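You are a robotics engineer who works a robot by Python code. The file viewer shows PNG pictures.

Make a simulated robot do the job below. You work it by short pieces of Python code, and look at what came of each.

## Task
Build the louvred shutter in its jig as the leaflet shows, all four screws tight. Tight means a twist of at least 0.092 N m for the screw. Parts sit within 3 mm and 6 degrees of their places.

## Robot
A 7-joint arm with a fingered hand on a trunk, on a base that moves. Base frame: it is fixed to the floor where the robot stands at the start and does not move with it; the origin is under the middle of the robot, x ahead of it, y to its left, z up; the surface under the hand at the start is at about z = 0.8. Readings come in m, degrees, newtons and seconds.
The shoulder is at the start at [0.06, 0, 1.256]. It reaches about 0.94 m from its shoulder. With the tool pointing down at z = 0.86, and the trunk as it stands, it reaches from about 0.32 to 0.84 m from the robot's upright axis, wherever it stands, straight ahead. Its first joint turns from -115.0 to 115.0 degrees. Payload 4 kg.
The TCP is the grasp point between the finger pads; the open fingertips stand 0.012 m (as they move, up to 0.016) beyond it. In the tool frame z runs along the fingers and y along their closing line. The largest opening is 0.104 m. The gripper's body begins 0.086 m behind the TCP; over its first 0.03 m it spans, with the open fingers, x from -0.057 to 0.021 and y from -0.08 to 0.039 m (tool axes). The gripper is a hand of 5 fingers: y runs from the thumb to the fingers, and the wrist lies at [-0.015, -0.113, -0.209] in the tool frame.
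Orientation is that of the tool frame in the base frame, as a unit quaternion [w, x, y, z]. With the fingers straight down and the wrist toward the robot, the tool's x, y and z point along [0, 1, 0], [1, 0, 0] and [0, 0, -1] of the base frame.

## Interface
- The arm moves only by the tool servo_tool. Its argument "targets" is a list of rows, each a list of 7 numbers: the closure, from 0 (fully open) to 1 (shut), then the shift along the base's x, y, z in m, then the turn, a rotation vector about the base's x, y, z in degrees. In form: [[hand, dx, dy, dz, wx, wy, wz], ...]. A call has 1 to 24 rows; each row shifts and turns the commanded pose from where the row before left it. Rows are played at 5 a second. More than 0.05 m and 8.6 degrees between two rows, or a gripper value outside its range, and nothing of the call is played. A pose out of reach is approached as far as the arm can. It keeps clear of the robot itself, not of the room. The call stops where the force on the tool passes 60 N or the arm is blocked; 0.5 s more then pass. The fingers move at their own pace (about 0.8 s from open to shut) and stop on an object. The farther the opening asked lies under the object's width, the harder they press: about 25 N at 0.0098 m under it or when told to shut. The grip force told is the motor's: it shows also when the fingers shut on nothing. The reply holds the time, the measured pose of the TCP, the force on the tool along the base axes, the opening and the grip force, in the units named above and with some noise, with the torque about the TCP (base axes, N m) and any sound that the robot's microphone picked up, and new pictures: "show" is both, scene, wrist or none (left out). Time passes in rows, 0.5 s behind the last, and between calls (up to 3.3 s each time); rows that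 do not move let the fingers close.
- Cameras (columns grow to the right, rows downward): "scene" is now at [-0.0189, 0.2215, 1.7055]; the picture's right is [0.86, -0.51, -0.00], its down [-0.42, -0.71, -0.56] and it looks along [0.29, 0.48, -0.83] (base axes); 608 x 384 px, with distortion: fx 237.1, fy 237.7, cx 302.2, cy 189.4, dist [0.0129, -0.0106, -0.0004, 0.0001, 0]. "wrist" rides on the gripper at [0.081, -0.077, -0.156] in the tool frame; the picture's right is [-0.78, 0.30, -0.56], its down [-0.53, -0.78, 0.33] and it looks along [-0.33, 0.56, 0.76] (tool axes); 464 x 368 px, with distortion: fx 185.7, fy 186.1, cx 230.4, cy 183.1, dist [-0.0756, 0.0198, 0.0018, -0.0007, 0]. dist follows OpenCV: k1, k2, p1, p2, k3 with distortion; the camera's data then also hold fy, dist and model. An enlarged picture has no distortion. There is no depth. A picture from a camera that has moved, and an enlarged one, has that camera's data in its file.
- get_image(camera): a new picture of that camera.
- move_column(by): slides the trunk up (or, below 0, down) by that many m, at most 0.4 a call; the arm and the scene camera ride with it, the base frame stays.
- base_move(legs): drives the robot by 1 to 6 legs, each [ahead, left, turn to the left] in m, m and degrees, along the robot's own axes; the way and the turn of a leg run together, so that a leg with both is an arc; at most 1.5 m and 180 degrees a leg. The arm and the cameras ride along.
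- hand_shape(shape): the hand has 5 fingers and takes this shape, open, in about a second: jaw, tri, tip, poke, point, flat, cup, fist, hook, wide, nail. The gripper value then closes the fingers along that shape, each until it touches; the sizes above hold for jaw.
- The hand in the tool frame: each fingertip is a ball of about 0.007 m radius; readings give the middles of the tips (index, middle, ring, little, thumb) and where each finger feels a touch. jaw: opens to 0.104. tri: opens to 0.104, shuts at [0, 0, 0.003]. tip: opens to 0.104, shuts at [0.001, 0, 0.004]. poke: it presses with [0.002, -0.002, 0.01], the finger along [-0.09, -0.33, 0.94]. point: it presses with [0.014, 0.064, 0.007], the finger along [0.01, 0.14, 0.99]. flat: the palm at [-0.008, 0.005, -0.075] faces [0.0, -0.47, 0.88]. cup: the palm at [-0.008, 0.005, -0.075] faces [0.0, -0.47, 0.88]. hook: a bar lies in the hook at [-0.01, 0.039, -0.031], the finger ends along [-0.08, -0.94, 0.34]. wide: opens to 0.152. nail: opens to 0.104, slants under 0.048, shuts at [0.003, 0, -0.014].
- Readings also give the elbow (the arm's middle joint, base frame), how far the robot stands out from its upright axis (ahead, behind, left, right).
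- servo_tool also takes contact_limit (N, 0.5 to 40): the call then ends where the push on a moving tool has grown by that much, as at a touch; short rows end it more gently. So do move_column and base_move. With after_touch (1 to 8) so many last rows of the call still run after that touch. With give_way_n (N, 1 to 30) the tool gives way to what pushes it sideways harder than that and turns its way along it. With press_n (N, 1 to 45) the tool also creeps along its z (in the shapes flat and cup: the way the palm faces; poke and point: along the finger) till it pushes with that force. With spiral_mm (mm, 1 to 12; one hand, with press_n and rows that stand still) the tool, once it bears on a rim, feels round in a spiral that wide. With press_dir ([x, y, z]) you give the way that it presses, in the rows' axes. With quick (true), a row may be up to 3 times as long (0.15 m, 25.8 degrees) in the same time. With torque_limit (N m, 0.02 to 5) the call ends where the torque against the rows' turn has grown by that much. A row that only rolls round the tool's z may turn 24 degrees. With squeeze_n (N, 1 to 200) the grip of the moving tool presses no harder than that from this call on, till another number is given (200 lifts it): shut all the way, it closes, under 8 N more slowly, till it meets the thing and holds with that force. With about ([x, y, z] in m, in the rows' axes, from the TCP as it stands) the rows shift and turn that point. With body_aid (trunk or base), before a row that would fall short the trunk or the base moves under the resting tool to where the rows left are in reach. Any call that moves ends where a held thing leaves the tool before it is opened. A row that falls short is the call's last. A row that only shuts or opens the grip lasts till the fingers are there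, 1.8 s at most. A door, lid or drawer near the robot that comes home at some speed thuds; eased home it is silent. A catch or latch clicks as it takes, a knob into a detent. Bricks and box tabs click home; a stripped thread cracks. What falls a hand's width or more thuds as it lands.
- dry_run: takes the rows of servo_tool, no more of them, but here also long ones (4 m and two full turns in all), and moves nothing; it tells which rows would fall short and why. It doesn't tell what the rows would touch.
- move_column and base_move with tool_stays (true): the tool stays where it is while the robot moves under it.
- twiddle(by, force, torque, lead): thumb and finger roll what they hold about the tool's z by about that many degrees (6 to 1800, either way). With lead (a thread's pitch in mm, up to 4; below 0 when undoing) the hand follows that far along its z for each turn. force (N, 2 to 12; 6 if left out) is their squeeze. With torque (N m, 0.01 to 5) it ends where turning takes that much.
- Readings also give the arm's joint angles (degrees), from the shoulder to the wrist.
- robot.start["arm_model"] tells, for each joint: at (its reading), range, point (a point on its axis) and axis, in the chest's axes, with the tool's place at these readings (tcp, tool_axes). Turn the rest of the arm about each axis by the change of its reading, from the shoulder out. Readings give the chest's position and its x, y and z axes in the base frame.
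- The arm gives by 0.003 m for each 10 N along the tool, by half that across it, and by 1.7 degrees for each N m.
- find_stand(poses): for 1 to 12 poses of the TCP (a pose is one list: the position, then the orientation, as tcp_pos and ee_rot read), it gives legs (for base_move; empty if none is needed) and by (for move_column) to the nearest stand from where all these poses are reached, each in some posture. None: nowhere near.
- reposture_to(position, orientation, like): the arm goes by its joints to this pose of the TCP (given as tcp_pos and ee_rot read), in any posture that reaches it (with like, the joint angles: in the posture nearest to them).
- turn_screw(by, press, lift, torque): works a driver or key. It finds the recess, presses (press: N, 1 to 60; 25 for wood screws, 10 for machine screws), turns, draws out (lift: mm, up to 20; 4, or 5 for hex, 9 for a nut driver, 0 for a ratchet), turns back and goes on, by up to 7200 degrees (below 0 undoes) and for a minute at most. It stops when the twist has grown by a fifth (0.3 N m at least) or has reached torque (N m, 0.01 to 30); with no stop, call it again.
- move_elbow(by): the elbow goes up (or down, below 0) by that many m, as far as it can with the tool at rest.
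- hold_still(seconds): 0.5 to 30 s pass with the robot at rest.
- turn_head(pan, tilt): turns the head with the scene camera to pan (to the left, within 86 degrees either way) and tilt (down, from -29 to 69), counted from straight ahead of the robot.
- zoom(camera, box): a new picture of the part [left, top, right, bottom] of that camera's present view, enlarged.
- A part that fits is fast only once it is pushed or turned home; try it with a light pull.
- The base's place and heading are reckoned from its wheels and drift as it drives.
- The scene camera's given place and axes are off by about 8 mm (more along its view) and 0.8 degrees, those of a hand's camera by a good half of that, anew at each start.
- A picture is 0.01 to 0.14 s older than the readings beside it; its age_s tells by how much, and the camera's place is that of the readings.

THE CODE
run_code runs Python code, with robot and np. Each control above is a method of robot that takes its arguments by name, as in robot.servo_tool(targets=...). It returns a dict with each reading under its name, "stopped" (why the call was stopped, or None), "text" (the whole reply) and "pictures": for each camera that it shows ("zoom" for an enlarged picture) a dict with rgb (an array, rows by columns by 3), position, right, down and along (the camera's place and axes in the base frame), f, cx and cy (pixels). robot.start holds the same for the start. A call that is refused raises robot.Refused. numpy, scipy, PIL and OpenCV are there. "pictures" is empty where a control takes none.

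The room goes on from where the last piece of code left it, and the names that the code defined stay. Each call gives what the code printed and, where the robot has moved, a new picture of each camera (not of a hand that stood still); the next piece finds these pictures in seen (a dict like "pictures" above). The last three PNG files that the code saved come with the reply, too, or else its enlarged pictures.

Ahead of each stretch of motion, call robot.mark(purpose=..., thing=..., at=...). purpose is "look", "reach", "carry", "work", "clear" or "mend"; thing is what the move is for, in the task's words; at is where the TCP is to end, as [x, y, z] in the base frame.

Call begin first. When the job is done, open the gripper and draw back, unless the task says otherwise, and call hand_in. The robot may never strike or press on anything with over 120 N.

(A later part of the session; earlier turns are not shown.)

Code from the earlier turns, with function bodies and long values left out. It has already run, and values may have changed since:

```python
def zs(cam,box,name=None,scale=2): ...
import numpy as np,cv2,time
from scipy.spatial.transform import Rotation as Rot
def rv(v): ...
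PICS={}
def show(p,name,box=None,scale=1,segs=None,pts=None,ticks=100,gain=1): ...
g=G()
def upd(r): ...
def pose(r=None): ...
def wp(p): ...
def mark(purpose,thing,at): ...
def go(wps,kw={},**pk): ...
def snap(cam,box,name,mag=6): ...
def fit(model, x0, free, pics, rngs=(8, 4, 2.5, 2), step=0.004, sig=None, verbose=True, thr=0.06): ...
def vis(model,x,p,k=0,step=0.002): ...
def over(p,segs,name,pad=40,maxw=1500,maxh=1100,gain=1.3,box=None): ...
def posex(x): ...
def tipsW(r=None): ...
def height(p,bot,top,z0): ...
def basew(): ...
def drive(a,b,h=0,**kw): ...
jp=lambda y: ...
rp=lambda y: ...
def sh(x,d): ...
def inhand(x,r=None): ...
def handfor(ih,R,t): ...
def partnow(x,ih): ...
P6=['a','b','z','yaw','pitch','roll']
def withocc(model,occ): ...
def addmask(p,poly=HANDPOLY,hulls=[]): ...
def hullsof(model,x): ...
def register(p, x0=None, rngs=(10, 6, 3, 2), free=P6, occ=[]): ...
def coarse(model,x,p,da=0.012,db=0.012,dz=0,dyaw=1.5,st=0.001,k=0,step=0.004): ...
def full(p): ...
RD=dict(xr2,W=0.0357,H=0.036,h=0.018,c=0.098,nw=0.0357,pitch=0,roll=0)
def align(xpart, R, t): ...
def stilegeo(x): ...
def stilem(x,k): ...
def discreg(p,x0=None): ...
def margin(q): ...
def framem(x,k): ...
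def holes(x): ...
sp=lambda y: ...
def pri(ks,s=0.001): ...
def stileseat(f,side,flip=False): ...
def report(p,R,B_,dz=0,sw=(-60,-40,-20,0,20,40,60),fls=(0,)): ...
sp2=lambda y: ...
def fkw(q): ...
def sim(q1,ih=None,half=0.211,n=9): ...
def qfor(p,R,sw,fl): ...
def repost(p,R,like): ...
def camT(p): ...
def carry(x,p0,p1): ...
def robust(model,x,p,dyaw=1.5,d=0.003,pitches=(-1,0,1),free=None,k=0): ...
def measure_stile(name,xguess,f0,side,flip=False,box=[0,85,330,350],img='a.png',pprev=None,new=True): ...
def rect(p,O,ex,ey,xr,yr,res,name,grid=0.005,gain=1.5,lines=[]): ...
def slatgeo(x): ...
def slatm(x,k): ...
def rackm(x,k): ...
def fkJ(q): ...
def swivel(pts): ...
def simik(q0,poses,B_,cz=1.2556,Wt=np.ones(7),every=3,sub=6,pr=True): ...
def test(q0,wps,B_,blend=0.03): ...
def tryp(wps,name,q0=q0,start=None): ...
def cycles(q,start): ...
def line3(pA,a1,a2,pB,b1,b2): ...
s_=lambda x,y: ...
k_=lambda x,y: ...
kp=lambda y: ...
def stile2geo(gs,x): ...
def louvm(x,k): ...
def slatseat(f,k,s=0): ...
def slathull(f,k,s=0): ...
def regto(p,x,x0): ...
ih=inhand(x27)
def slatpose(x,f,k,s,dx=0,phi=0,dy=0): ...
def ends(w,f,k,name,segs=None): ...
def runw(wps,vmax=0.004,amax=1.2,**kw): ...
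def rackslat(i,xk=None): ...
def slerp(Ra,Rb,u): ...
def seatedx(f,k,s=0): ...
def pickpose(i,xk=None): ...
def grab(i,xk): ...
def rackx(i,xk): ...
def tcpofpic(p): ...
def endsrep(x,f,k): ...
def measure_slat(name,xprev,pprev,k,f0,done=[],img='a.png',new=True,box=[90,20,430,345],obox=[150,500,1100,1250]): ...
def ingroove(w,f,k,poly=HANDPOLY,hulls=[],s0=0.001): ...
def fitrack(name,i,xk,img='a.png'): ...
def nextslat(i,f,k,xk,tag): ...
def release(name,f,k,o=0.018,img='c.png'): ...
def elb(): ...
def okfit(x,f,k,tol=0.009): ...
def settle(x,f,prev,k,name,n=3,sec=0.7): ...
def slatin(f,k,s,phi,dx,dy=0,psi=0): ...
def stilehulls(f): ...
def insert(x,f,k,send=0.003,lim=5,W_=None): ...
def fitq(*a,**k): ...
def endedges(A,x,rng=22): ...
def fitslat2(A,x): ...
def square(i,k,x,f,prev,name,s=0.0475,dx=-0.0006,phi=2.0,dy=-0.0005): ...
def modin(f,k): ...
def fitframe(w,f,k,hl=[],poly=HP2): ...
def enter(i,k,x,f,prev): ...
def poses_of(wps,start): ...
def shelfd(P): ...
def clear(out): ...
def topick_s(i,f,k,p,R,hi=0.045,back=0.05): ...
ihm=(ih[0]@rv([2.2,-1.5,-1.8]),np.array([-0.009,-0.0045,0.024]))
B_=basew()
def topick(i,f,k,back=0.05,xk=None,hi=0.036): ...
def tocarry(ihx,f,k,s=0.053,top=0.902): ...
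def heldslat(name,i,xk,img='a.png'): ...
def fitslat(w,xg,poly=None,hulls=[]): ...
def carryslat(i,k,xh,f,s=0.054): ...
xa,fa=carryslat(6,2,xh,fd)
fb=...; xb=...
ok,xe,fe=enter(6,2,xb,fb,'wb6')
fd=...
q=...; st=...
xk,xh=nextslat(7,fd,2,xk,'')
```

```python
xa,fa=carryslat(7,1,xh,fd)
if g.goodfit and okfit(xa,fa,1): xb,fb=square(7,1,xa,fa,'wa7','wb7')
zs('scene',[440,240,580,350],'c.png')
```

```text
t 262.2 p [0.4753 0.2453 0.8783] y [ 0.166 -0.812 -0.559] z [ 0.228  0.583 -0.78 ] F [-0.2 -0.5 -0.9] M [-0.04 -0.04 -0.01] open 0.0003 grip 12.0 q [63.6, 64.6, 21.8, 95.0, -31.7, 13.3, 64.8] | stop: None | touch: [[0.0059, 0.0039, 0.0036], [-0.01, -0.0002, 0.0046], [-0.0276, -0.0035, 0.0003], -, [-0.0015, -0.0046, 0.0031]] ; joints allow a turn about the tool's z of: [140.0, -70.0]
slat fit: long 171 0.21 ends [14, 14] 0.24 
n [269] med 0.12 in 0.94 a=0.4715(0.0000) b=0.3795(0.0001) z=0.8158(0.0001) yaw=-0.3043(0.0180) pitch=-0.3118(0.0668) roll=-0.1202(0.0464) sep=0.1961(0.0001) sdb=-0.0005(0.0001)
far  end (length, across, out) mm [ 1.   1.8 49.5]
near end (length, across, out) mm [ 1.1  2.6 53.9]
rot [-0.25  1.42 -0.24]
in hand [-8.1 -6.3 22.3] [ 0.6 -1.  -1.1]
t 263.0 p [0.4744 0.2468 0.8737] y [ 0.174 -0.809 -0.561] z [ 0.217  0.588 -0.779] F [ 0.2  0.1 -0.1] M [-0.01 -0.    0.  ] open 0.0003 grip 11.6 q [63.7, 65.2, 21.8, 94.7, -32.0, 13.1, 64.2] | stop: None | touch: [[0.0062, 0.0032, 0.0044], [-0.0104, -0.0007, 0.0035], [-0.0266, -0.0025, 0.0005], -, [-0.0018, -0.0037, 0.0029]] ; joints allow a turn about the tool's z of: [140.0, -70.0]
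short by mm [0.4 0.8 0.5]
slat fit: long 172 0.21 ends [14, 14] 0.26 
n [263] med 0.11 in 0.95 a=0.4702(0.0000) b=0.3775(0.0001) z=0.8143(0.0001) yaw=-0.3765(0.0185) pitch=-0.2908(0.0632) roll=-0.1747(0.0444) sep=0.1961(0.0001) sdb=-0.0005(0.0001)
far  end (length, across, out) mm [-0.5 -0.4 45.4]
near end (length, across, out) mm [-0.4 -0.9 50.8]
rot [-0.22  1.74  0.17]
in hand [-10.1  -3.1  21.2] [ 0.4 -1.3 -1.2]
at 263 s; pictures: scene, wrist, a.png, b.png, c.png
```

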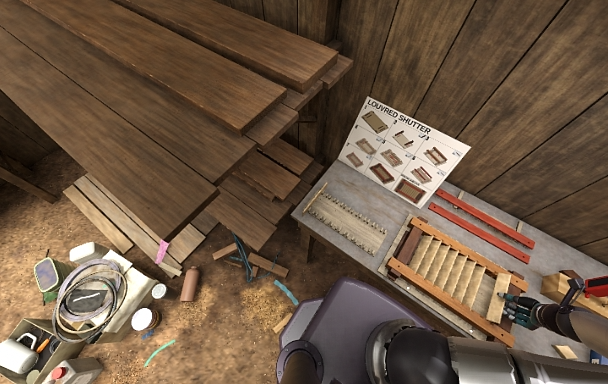

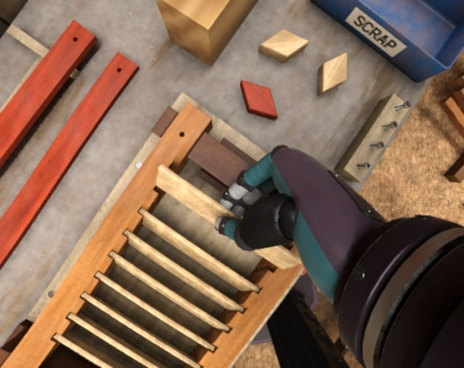

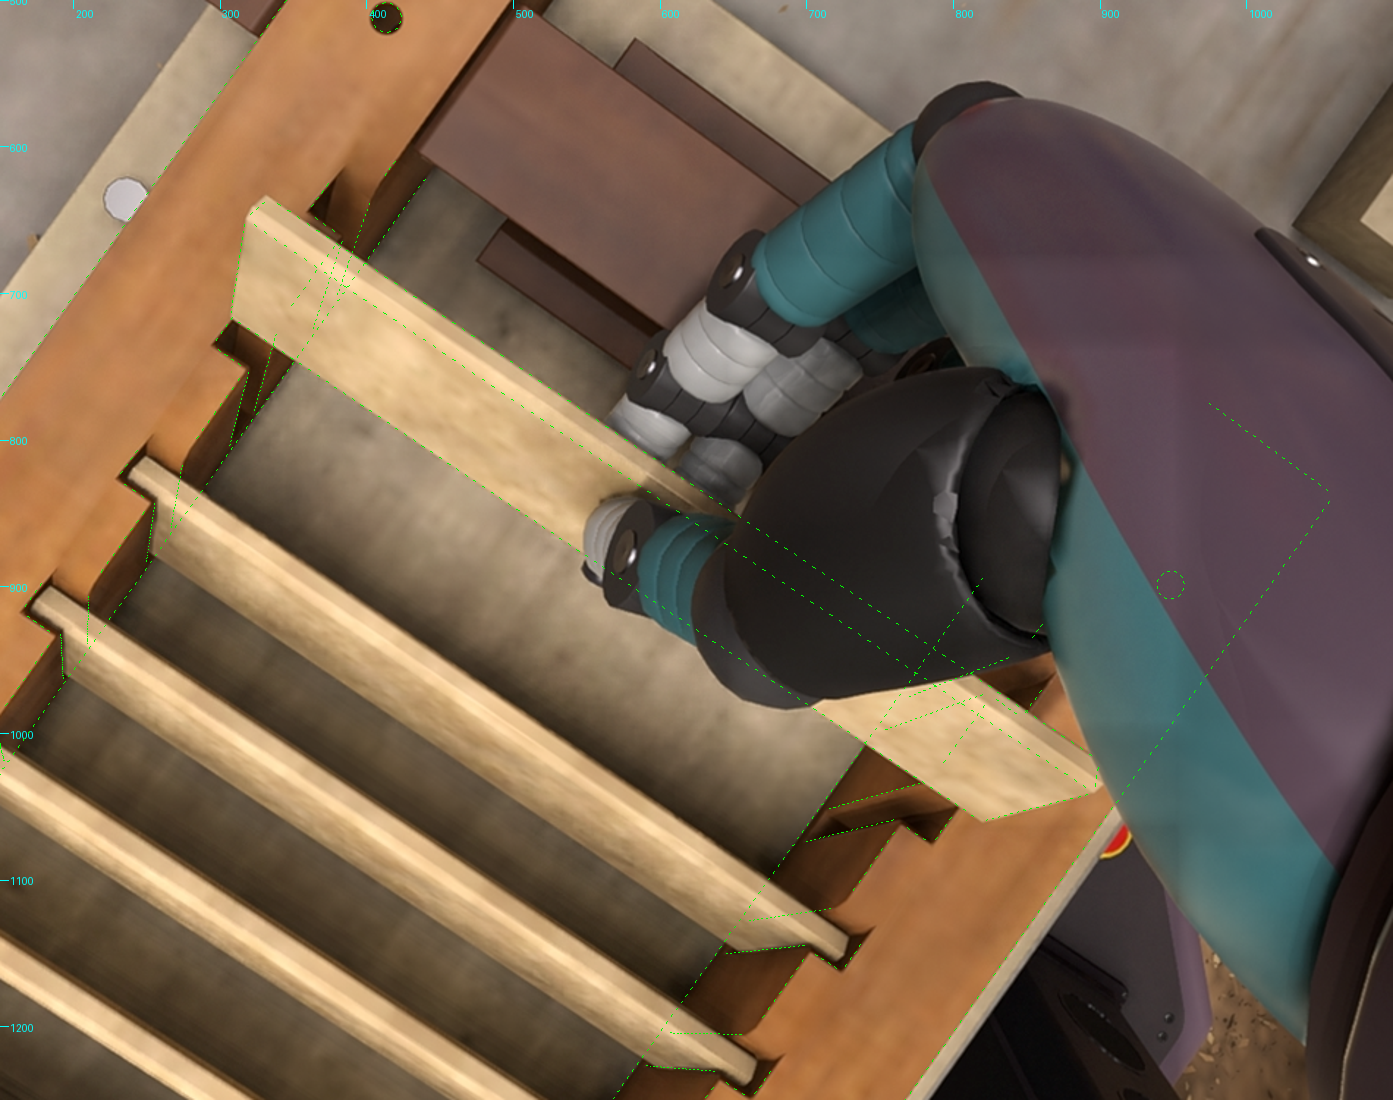

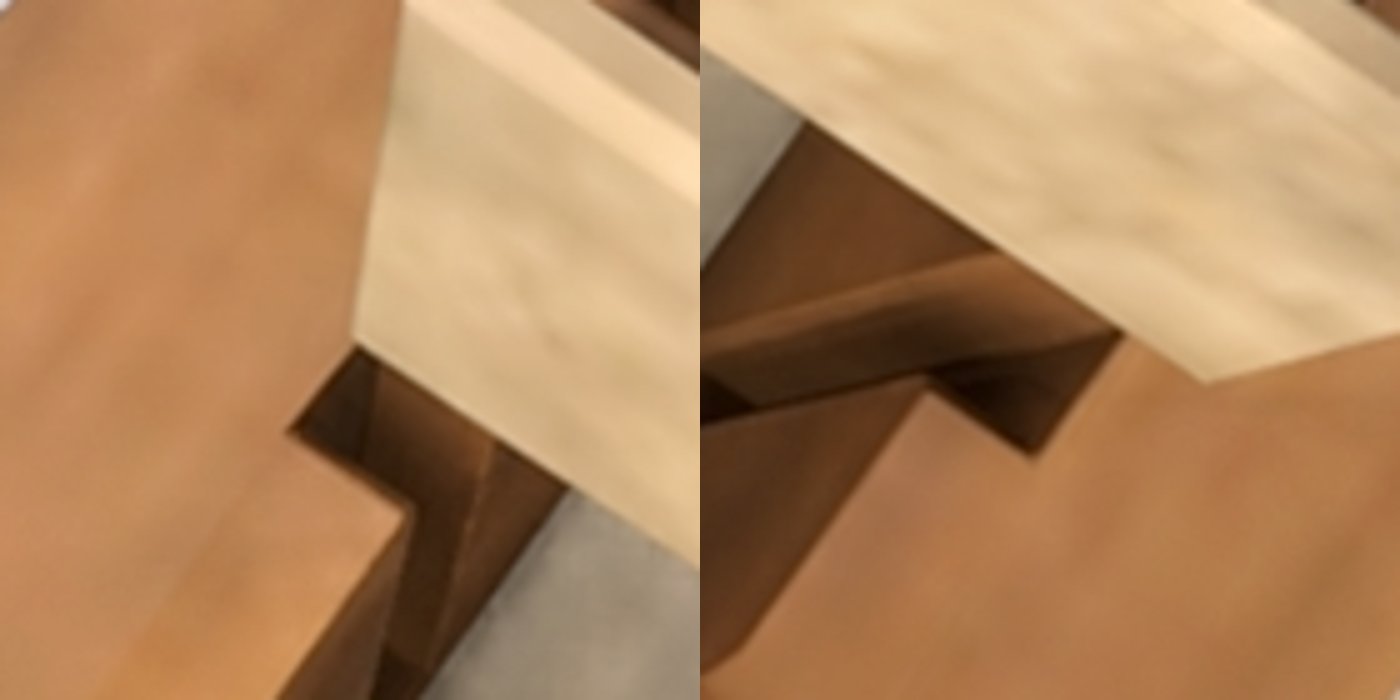

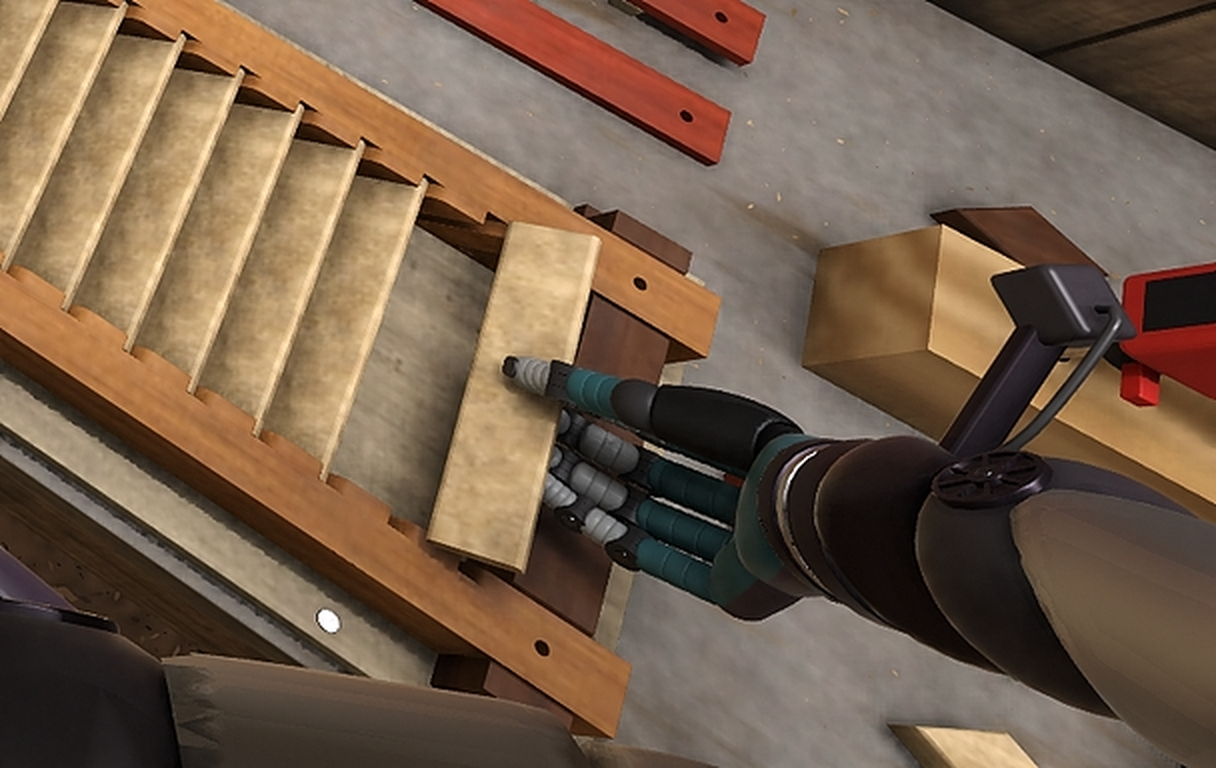

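```python
w=wp(PICS['wb7']);p_,R_=pose()
def ontool(w,uv,x0):
    C=np.array(w['position']);d=np.array(w['right'])*(uv[0]-w['cx'])/w['f']+np.array(w['down'])*(uv[1]-w['cy'])/w['f']+np.array(w['along'])
    Ct=R_.T@(C-p_);dt=R_.T@d;return Ct+dt*(x0-Ct[0])/dt[0]
J={}
for n,uv,x0 in(('PIP',(652,686),0.0165),('DIP',(594,751),0.015),('MCP',(815,575),0.02),('thumbIP',(577,876),0.007)):
    J[n]=ontool(w,uv,x0);print(n,J[n].round(4),'world offset',(R_@(J[n]-[0.008,0,0])).round(4))
R,t=posex(fb);corner=t+R@[0,-0.176+0.0175,0.0353];print('rail inner top edge',corner,RD)
Rs,ts=slatseat(fb,1)
for k in(1,0):
  for s in(0.033,0.025,0.02,0.015,0.01,0.005):
    pT=slatpose(xb,fb,k,s)[0];RT=slatpose(xb,fb,k,s)[1];dm=9
    P=[pT+RT@v for v in([0.006,0.007,0.004],J['DIP']-[0.008,0,0],J['PIP']-[0.008,0,0],[0.008,0.03,-0.09])]
    for A_,B2 in zip(P[:-1],P[1:]):
        for u in np.linspace(0,1,10):
            X=A_+(B2-A_)*u;dm=min(dm,np.hypot(max(X[1]-corner[1],0),max(X[2]-corner[2],0)))
    print(k,s,'finger axis to rail mm',round(dm*1000,1))
```

```text
PIP [ 0.0165  0.0233 -0.0392] world offset [ 0.0037 -0.0418  0.0198]
DIP [ 0.015   0.0134 -0.0177] world offset [ 0.0052 -0.0211  0.0082]
MCP [ 0.02    0.0214 -0.0922] world offset [-0.0048 -0.0713  0.0632]
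thumbIP [ 0.007  -0.0165 -0.0157] world offset [-0.0073  0.0041  0.0213]
rail inner top edge [0.469  0.2191 0.8501] {'a': np.float64(0.6951933661804344), 'b': np.float64(-0.8211496055382081), 'z': np.float64(0.7981156443245253), 'yaw': np.float64(0.33136554998292045), 'L': np.float64(0.26059241734357336), 'W': 0.0357, 'H': 0.036, 'h': 0.018, 'c': 0.098, 'nw': 0.0357, 'r': np.float64(0.002359237782243838), 'pitch': 0, 'roll': 0}
1 0.033 finger axis to rail mm 26.2
1 0.025 finger axis to rail mm 23.3
1 0.02 finger axis to rail mm 21.5
1 0.015 finger axis to rail mm 19.7
1 0.01 finger axis to rail mm 18.0
1 0.005 finger axis to rail mm 17.4
0 0.033 finger axis to rail mm 7.8
0 0.025 finger axis to rail mm 5.5
0 0.02 finger axis to rail mm 4.3
0 0.015 finger axis to rail mm 3.2
0 0.01 finger axis to rail mm 2.0
0 0.005 finger axis to rail mm 0.6
at 263 s; pictures: none, as the robot has not moved
```

```python
ok,xe,fe=enter(7,1,xb,fb,'wb7')
if ok:
    r=insert(xe,fe,1,W_=[(0.028,0.0004,0,0),(0.013,0.0004,0,0)],lim=3)
    print(r['touch'])
    if not r['stopped']: xs,fd=release('wd7',fe,1,o=0.014)
```

```text
t 264.9 p [0.4742 0.2553 0.8645] y [ 0.165 -0.809 -0.565] z [ 0.244  0.588 -0.771] F [0. 0. 0.] M [ 0.01 -0.04 -0.06] open 0.0017 grip 11.7 q [62.6, 66.2, 20.5, 95.8, -31.4, 9.9, 65.4] | stop: None | touch: [[0.0066, 0.0031, 0.0037], [-0.0103, 0.0, 0.004], [-0.0276, -0.0025, -0.0003], -, [-0.0004, -0.0036, 0.0033]] ; joints allow a turn about the tool's z of: [150.0, -60.0]
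short by mm (slat axes) [-0.6  0.1  2.4] F [0. 0. 0.]
slat fit: long 168 0.16 ends [14, 14] 0.24 
n [273] med 0.14 in 0.94 a=0.4708(0.0000) b=0.3790(0.0001) z=0.8145(0.0001) yaw=-0.4044(0.0153) pitch=-0.1905(0.0436) roll=-0.2599(0.0391)
far  end (length, across, out) mm [ 0.6  2.  36.7]
near end (length, across, out) mm [ 0.7 -0.7 32.5]
rot [-0.95 -1.39  0.87]
entered True
t 266.1 p [0.4743 0.2594 0.8611] y [ 0.157 -0.802 -0.576] z [ 0.223  0.597 -0.771] F [0.8 1.3 0.5] M [-0.12  0.01  0.03] open 0.002 grip 12.1 q [62.0, 66.7, 20.4, 94.9, -31.0, 11.6, 65.3] | stop: stopped in row 4: the force on the tool changed by as much as was asked; the commanded pose now lies on the row's line, as far along as the tool got | touch: [[0.0063, 0.0036, 0.0035], [-0.01, -0.0001, 0.0046], [-0.0261, -0.0029, -0.0006], -, [-0.0008, -0.0034, 0.0029]] ; joints allow a turn about the tool's z of: [140.0, -70.0] ; stopped in row 4: the force on the tool changed by as much as was asked; the commanded pose now lies on the row's line, as far along as the tool got
short by mm (slat axes) [-0.3  2.1 16.5] F [ 0.8  1.3 -0.4]
[[0.0063, 0.0036, 0.0035], [-0.01, -0.0001, 0.0046], [-0.0261, -0.0029, -0.0006], None, [-0.0008, -0.0034, 0.0029]]
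at 266 s; pictures: scene, wrist, a.png
```

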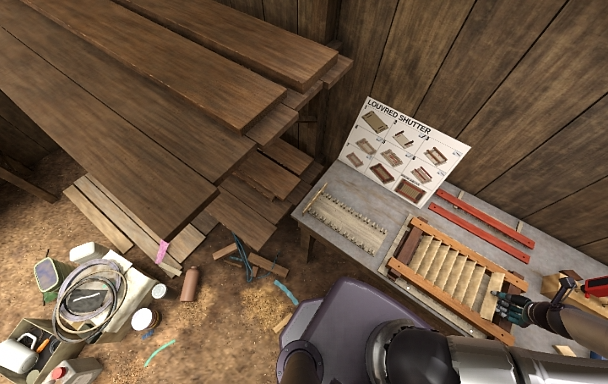

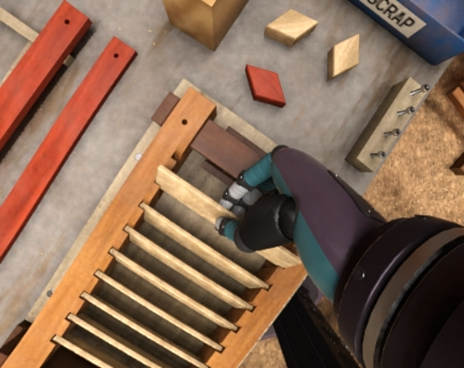

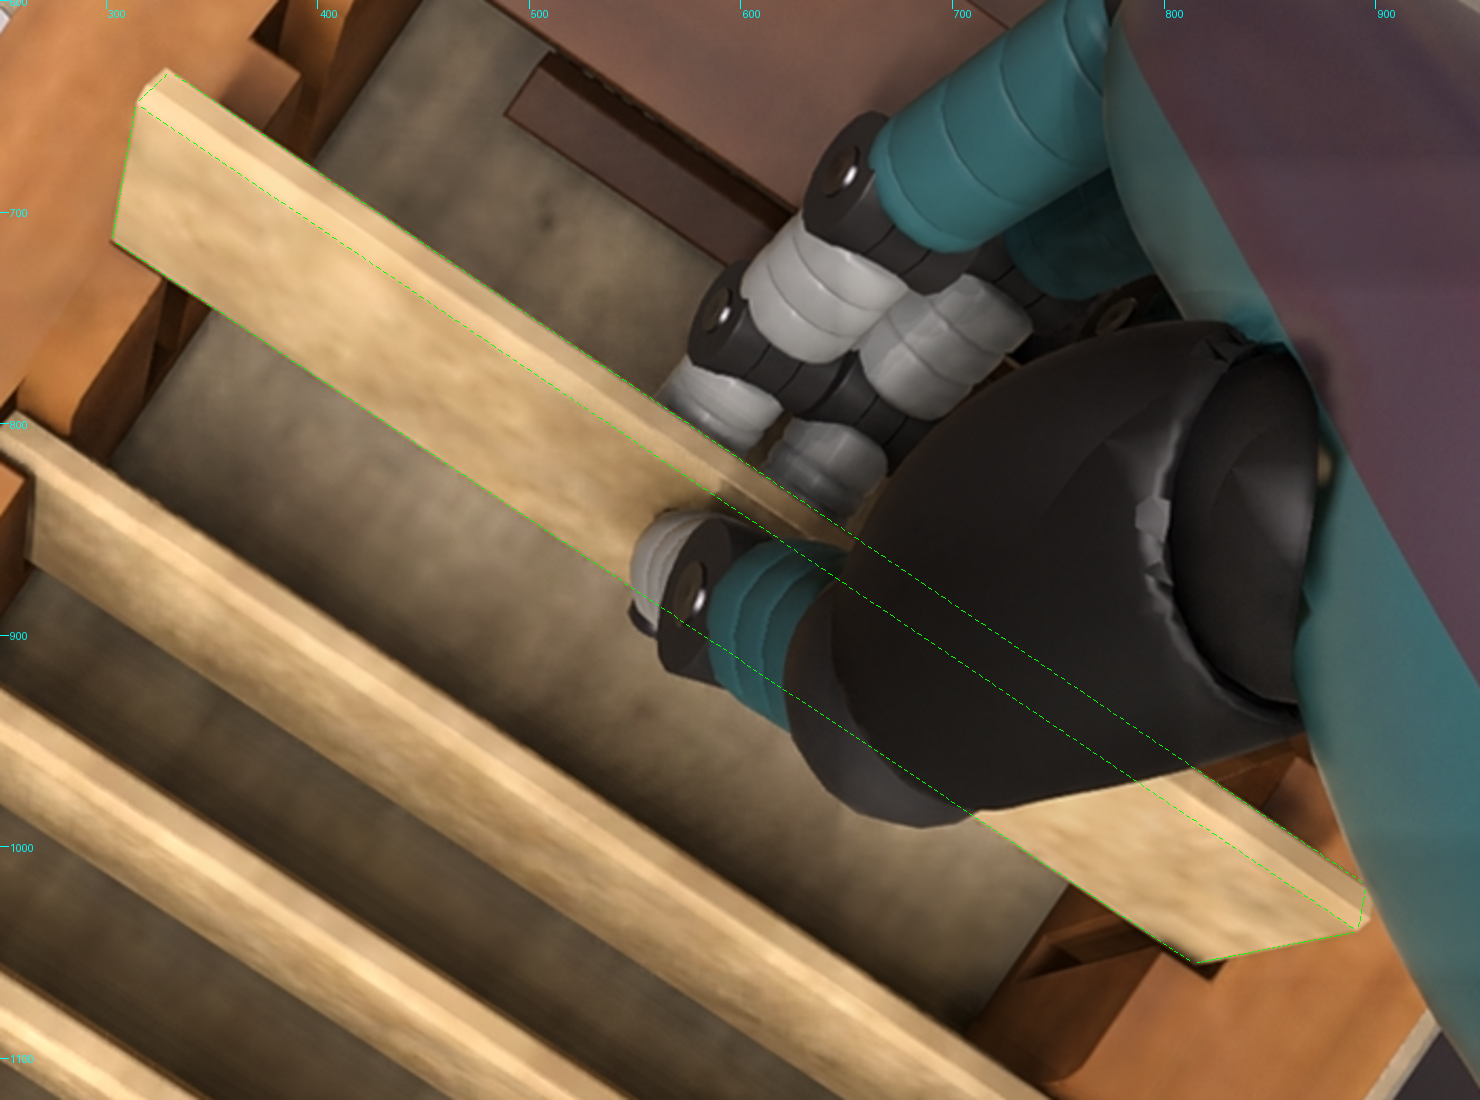

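```python
xe2,fe2=measure_slat('we7b',xe,'we7',1,fe,done=list(range(2,9)))
ends(wp(PICS['we7b']),fe2,1,'b.png');ends(wp(PICS['we7']),fe,1,'c.png')
print((g.Rw@np.array(g.last['torque'])).round(3))
```

```text
slat fit: long 165 0.16 ends [13, 14] 0.22 
n [248] med 0.11 in 0.94 a=0.4712(0.0000) b=0.3782(0.0001) z=0.8133(0.0001) yaw=-0.3400(0.0184) pitch=-0.3008(0.0552) roll=-0.1630(0.0447) sep=0.1960(0.0001) sdb=-0.0005(0.0001)
far  end (length, across, out) mm [-0.3  0.2 28.8]
near end (length, across, out) mm [-0.3 -0.1 30.4]
rot [-0.78  0.52  0.11]
in hand [-9.6 -1.7 23.3] [-1.1 -2.1 -0.3]
[-0.117  0.01   0.03 ]
at 266 s; pictures: a.png, b.png, c.png
```

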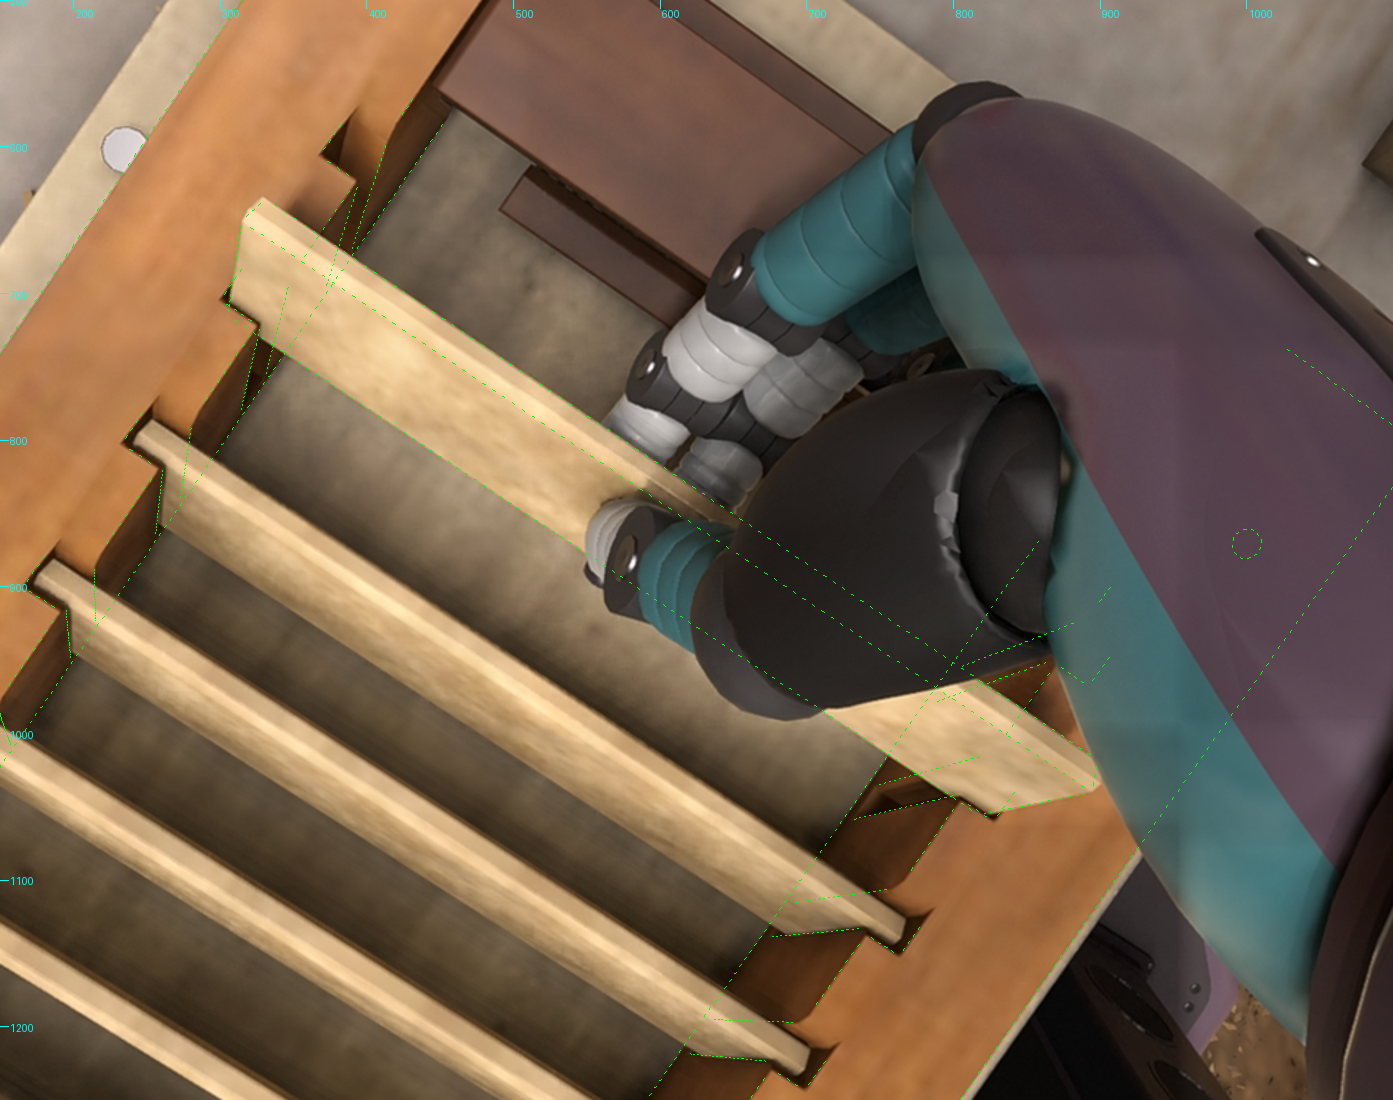

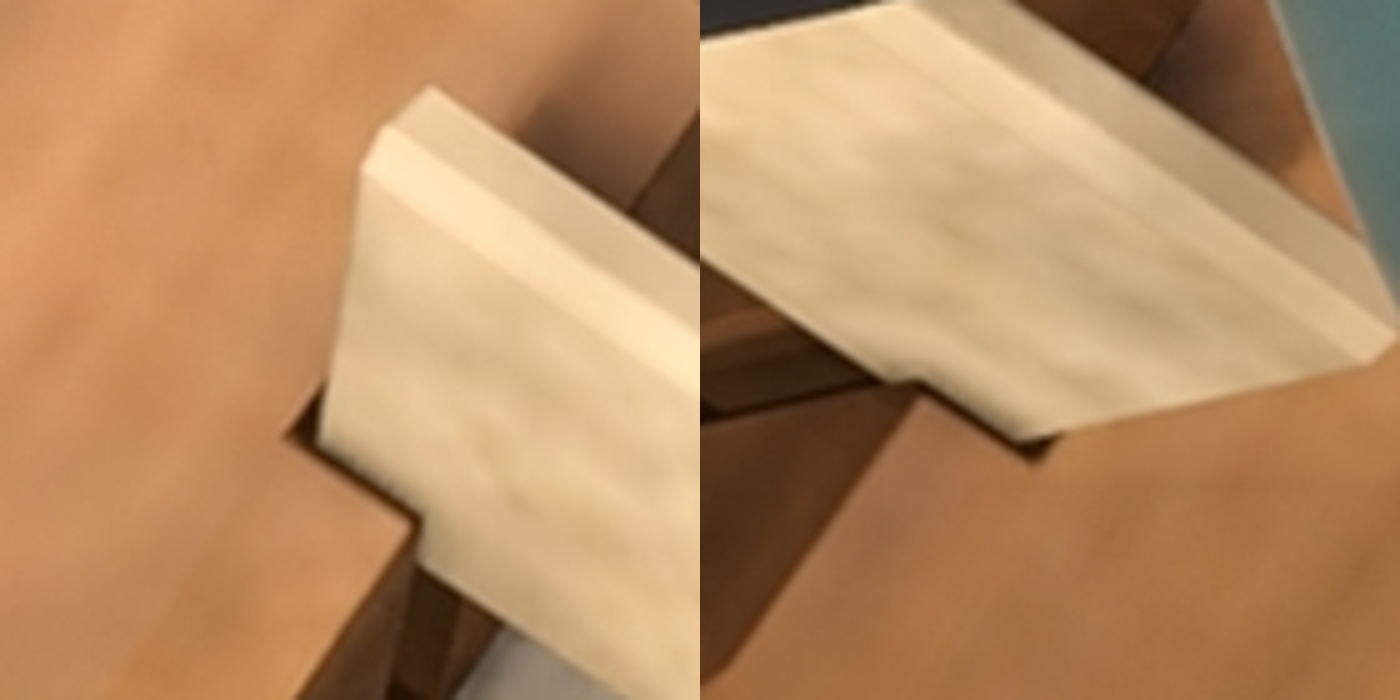

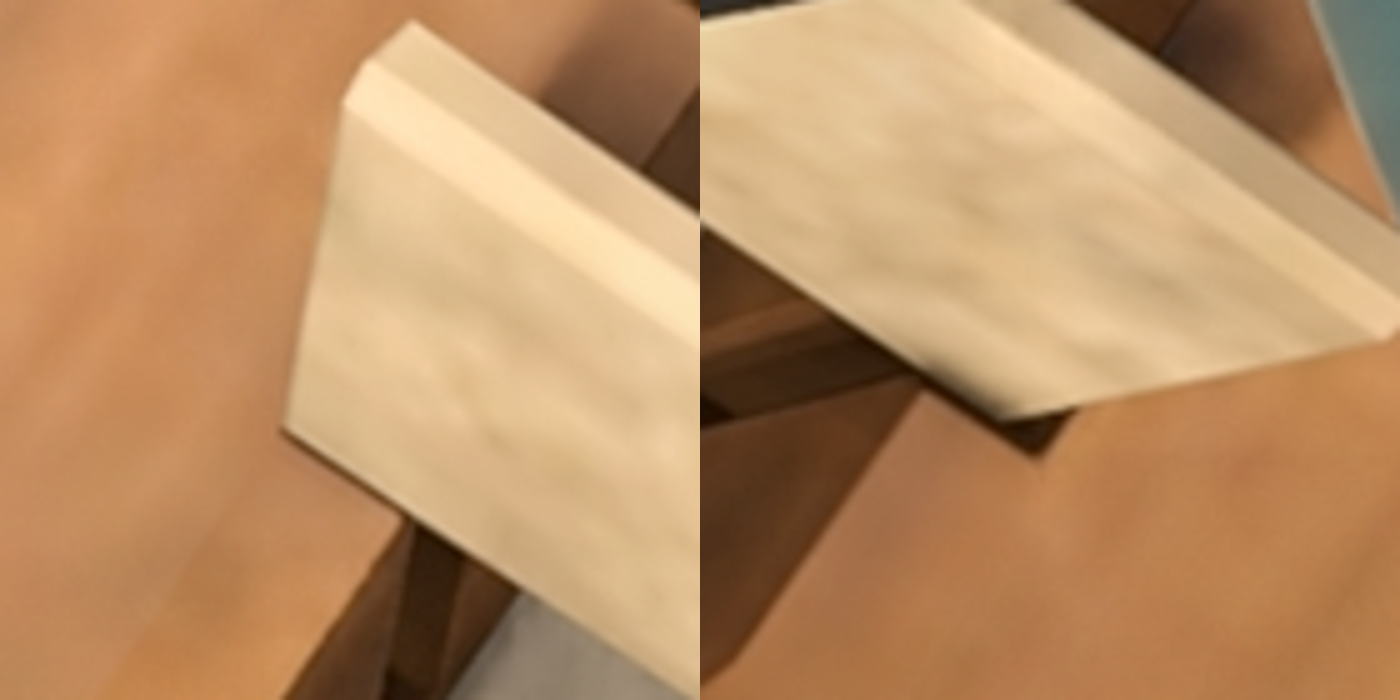

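```python
Ms=[]
for j in range(3):
    r=robot.hold_still(seconds=0.5);upd(r);print(g.Rw@np.array(r['mean force']),g.Rw@np.array(r['torque']),r['touch'],r['fingertips'][3])
zs('scene',[470,275,550,340],'c.png')
```

```text
[-0.084   1.1294  0.71  ] [-0.0635  0.0294 -0.05  ] [[0.0054, 0.0027, 0.0042], [-0.01, 0.0002, 0.0038], [-0.0266, -0.003, -0.0006], None, [-0.0011, -0.0038, 0.0022]] [-0.0422, 0.0041, -0.0116]
[-0.8599  1.1905  0.84  ] [-0.0712 -0.0111 -0.01  ] [[0.0057, 0.0031, 0.0035], [-0.0107, -0.0005, 0.0042], [-0.0273, -0.0028, 0.0001], None, [-0.0015, -0.0046, 0.003]] [-0.0422, 0.0041, -0.0116]
[-0.6694  0.9592  1.28  ] [-0.0573 -0.0286 -0.01  ] [[0.0063, 0.003, 0.0045], [-0.0099, -0.0007, 0.0043], [-0.0279, -0.0033, -0.0005], None, [-0.0008, -0.0038, 0.0027]] [-0.0422, 0.0041, -0.0116]
at 268 s; pictures: scene, wrist, c.png
```

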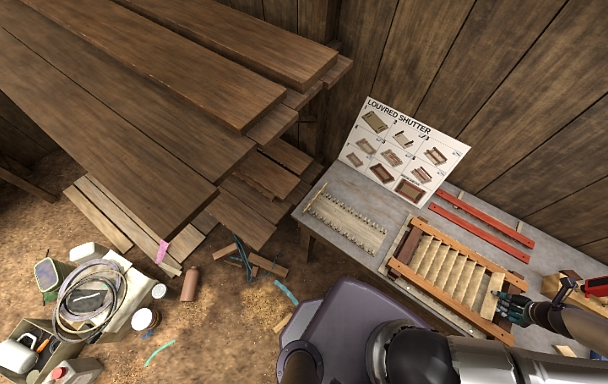

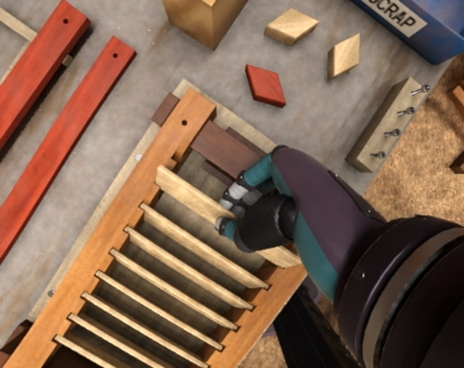

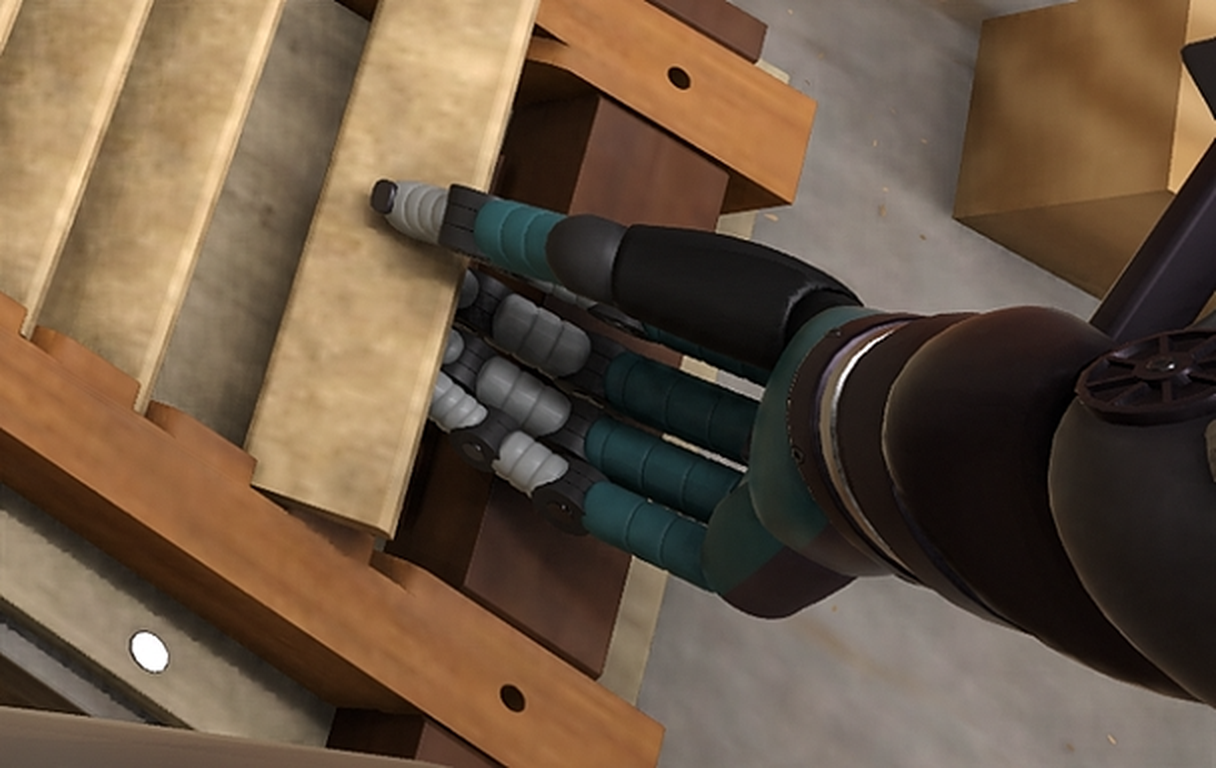

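```python
r=insert(xe2,fe2,1,W_=[(0.026,0.0003,0,0.0003),(0.015,0.0003,0,0.0003)],lim=4)
print(r['touch'])
if not r['stopped']: xs,fd=release('wd7',fe2,1,o=0.014)
```

```text
t 268.7 p [0.4752 0.2576 0.8607] y [ 0.151 -0.799 -0.582] z [ 0.226  0.601 -0.767] F [1.  1.2 1.6] M [-0.05 -0.02  0.05] open 0.002 grip 11.9 q [62.2, 66.9, 20.7, 94.5, -30.6, 12.2, 65.2] | stop: stopped in row 3: the force on the tool changed by as much as was asked; the commanded pose now lies on the row's line, as far along as the tool got | touch: [[0.0057, 0.0033, 0.0042], [-0.01, 0.0004, 0.0049], [-0.0266, -0.0027, -0.0002], -, [-0.0006, -0.0039, 0.0036]] ; joints allow a turn about the tool's z of: [130.0, -60.0] ; stopped in row 3: the force on the tool changed by as much as was asked; the commanded pose now lies on the row's line, as far along as the tool got
short by mm (slat axes) [-0.3  0.  14.4] F [1.  1.9 0.5]
[[0.0057, 0.0033, 0.0042], [-0.01, 0.0004, 0.0049], [-0.0266, -0.0027, -0.0002], None, [-0.0006, -0.0039, 0.0036]]
at 269 s; pictures: scene, wrist
```

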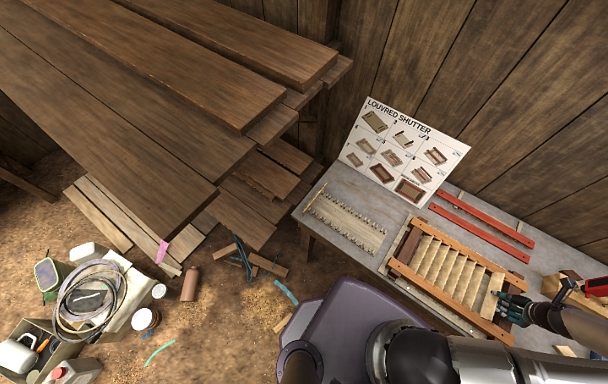

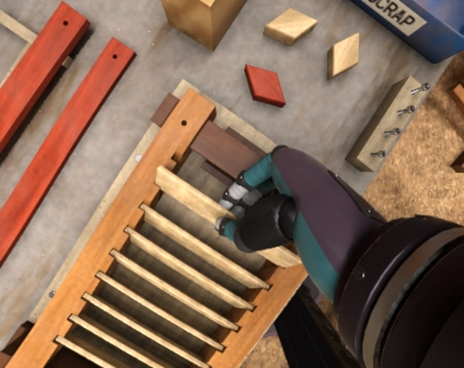

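```python
xe3,fe3=measure_slat('we7c',xe2,'we7b',1,fe2,done=list(range(2,9)),img=None)
w=wp(PICS['we7c'])
show(PICS['we7c'],'a.png',box=[450,450,1100,1120],scale=1.7,gain=1.5)
zs('scene',[485,285,540,330],'c.png')
for s in g.log[-4:]: print(s[:420].replace('\n',' | '))
```

```text
slat fit: long 167 0.16 ends [14, 14] 0.22 
n [252] med 0.12 in 0.96 a=0.4711(0.0000) b=0.3784(0.0001) z=0.8150(0.0001) yaw=-0.3431(0.0181) pitch=-0.2004(0.0551) roll=-0.1966(0.0444) sep=0.1960(0.0001) sdb=-0.0005(0.0002)
far  end (length, across, out) mm [ 0.4 -0.1 28.7]
near end (length, across, out) mm [ 0.4  0.  31.4]
rot [-0.45  0.87 -0.06]
in hand [-9.3 -4.1 22.4] [-1.2 -1.5 -0.2]
time: 263.0 | tcp_pos: [0.3271, 0.423, 0.8737] | ee_rot: [-0.326, 0.909, 0.251, 0.063] | ft_force: [0.1, 0.2, -0.1] | torque: [-0.01, -0.01, 0.0] | opening: 0.0003 | grasp_force: 11.6 | shape: jaw | fingertips: [[0.0048, 0.0078, 0.0044], [-0.0116, 0.0062, 0.004], [-0.0283, 0.003, -0.0001], [-0.0422, 0.0041, -0.0116], [0.0001, -0.0087, 0.0028]] | touch: [[0.0062, 0.0032, 0.0044], [-0.0104, -0.0007, 0.0035], [-0.0266, -0.0025, 0.0005], 
time: 264.9 | tcp_pos: [0.3234, 0.4307, 0.8645] | ee_rot: [-0.33, 0.909, 0.242, 0.074] | ft_force: [0.0, 0.0, 0.0] | torque: [0.02, -0.03, -0.06] | opening: 0.0017 | grasp_force: 11.7 | shape: jaw | fingertips: [[0.0071, 0.0079, 0.0037], [-0.0116, 0.0062, 0.004], [-0.0283, 0.003, -0.0001], [-0.0422, 0.0041, -0.0116], [-0.0004, -0.0086, 0.0026]] | touch: [[0.0066, 0.0031, 0.0037], [-0.0103, 0.0, 0.004], [-0.0276, -0.0025, -0.0003], -, 
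time: 266.1 | tcp_pos: [0.3218, 0.4344, 0.8611] | ee_rot: [-0.333, 0.91, 0.241, 0.062] | ft_force: [0.2, 1.5, 0.5] | torque: [-0.11, -0.04, 0.03] | opening: 0.002 | grasp_force: 12.1 | shape: jaw | fingertips: [[0.0071, 0.0079, 0.0037], [-0.0114, 0.0052, 0.0039], [-0.0283, 0.003, -0.0001], [-0.0422, 0.0041, -0.0116], [-0.0004, -0.0086, 0.0026]] | touch: [[0.0063, 0.0036, 0.0035], [-0.01, -0.0001, 0.0046], [-0.0261, -0.0029, -0.0006], 
time: 268.7 | tcp_pos: [0.3233, 0.4332, 0.8607] | ee_rot: [-0.336, 0.91, 0.237, 0.062] | ft_force: [0.4, 1.5, 1.6] | torque: [-0.04, -0.04, 0.05] | opening: 0.002 | grasp_force: 11.9 | shape: jaw | fingertips: [[0.0071, 0.0079, 0.0037], [-0.0114, 0.0052, 0.0039], [-0.0283, 0.003, -0.0001], [-0.0422, 0.0041, -0.0116], [-0.0004, -0.0086, 0.0026]] | touch: [[0.0057, 0.0033, 0.0042], [-0.01, 0.0004, 0.0049], [-0.0266, -0.0027, -0.0002], -
at 269 s; pictures: a.png, c.png
```

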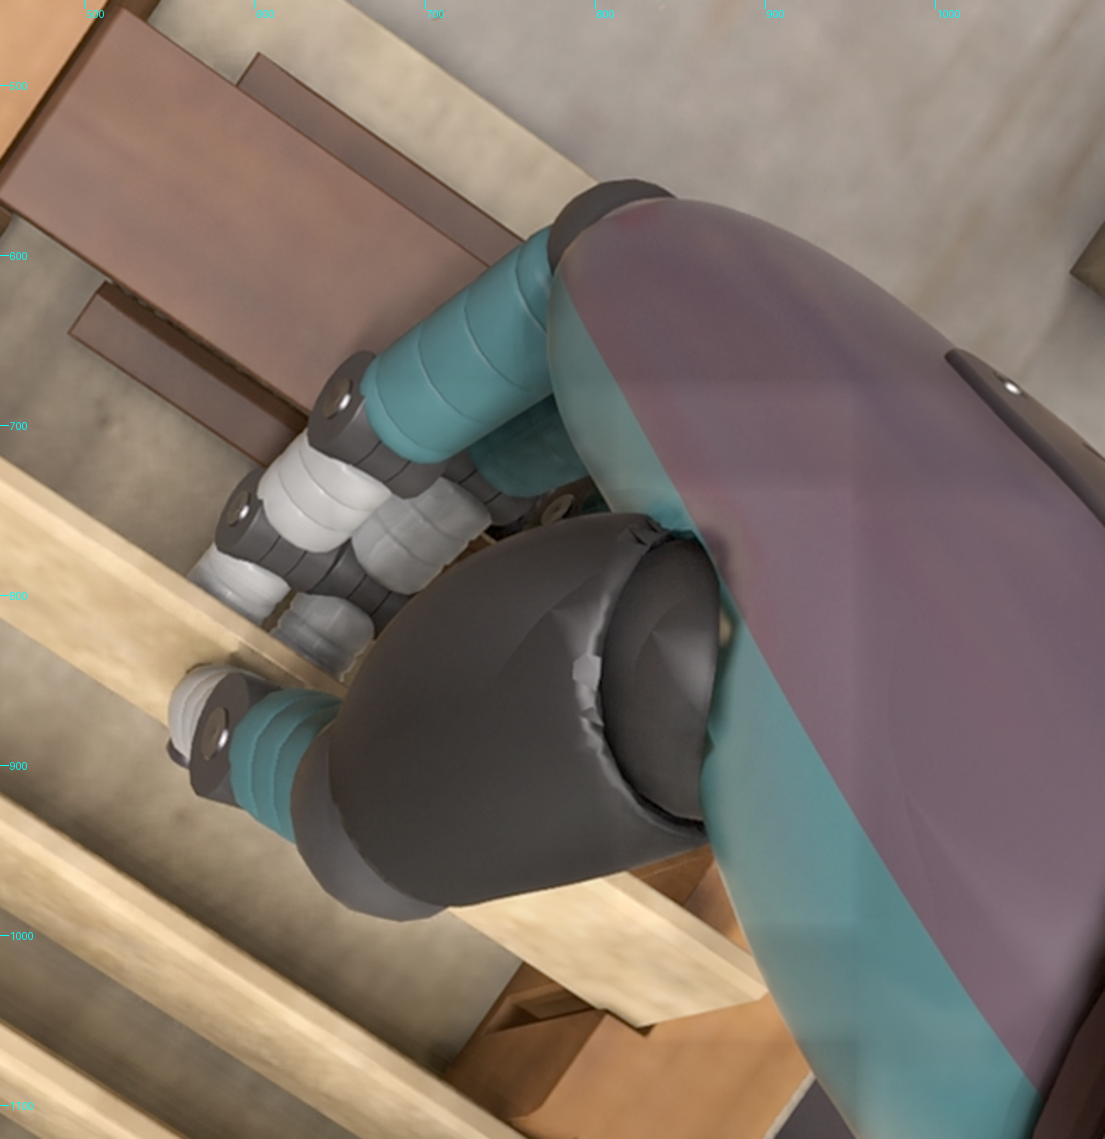

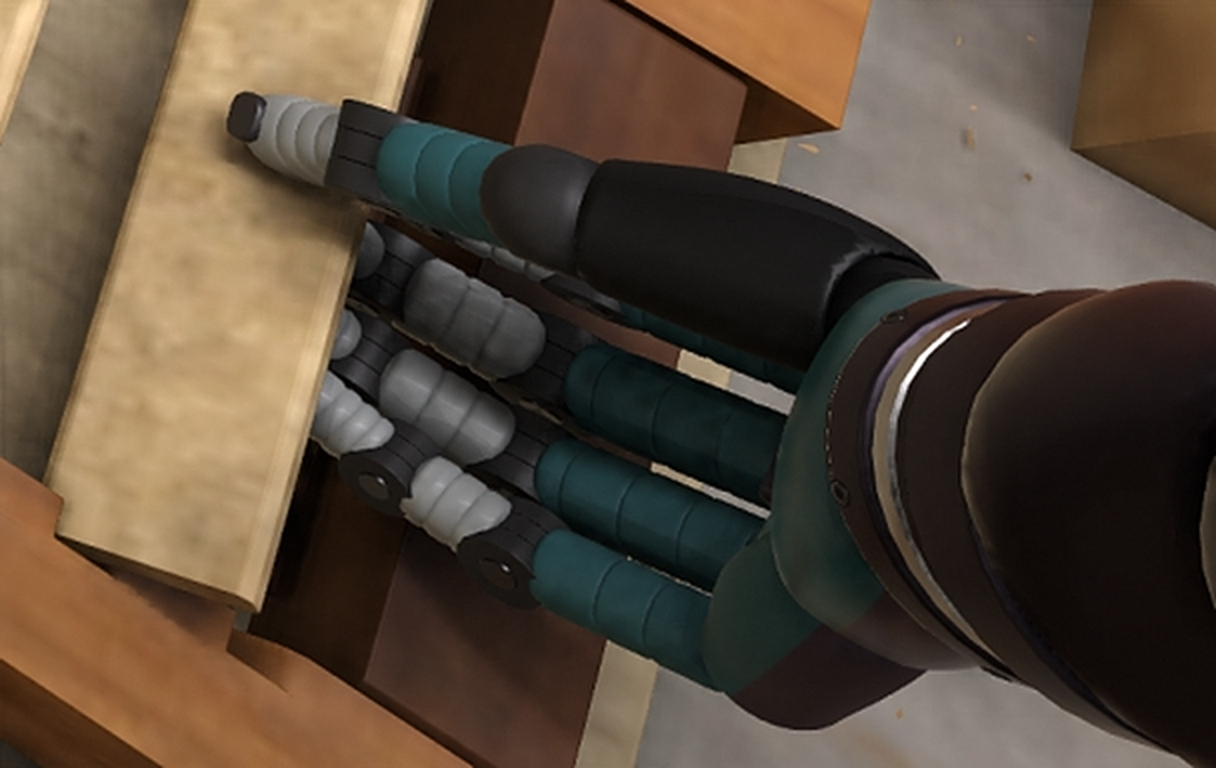

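```python
p_,R_=pose()
R,t=posex(fe3);corner=t+R@[0,-0.176+0.0178,0.0353];print(corner,p_)
for n,uv,x0 in(('index PIP',(450+340/1.7,450+398/1.7),0.0165),('ring PIP',(450+557/1.7,450+510/1.7),-0.0195)):
    v=ontool(w,uv,x0);print(n,v.round(4),(p_+R_@(v-[0.008,0,0])).round(4))
sc=wp(snap('scene',[440,250,570,350],'s9',mag=6))
fs=coarse(louvm,fe3,sc,0.02,0.02,dz=0.0,dyaw=1.5,st=0.002,step=0.006)
fs=fit(louvm,fs,P6,[sc],rngs=(8,4,2))
over(sc,vis(louvm,fs,sc),'a.png',box=full(sc),gain=1.3)
```

```text
[0.47   0.2203 0.8508] [0.4752 0.2576 0.8607]
index PIP [ 0.0165  0.0249 -0.0343] [0.4794 0.217  0.8748]
ring PIP [-0.0195  0.026  -0.0413] [0.4433 0.2125 0.8698]
n [376] med 0.82 in 0.6 a=0.4634(0.0004) b=0.3549(0.0004) z=0.8074(0.0009) yaw=-1.5435(0.0547) pitch=0.8639(0.0905) roll=-0.7422(0.1080)
at 269 s; pictures: a.png
```

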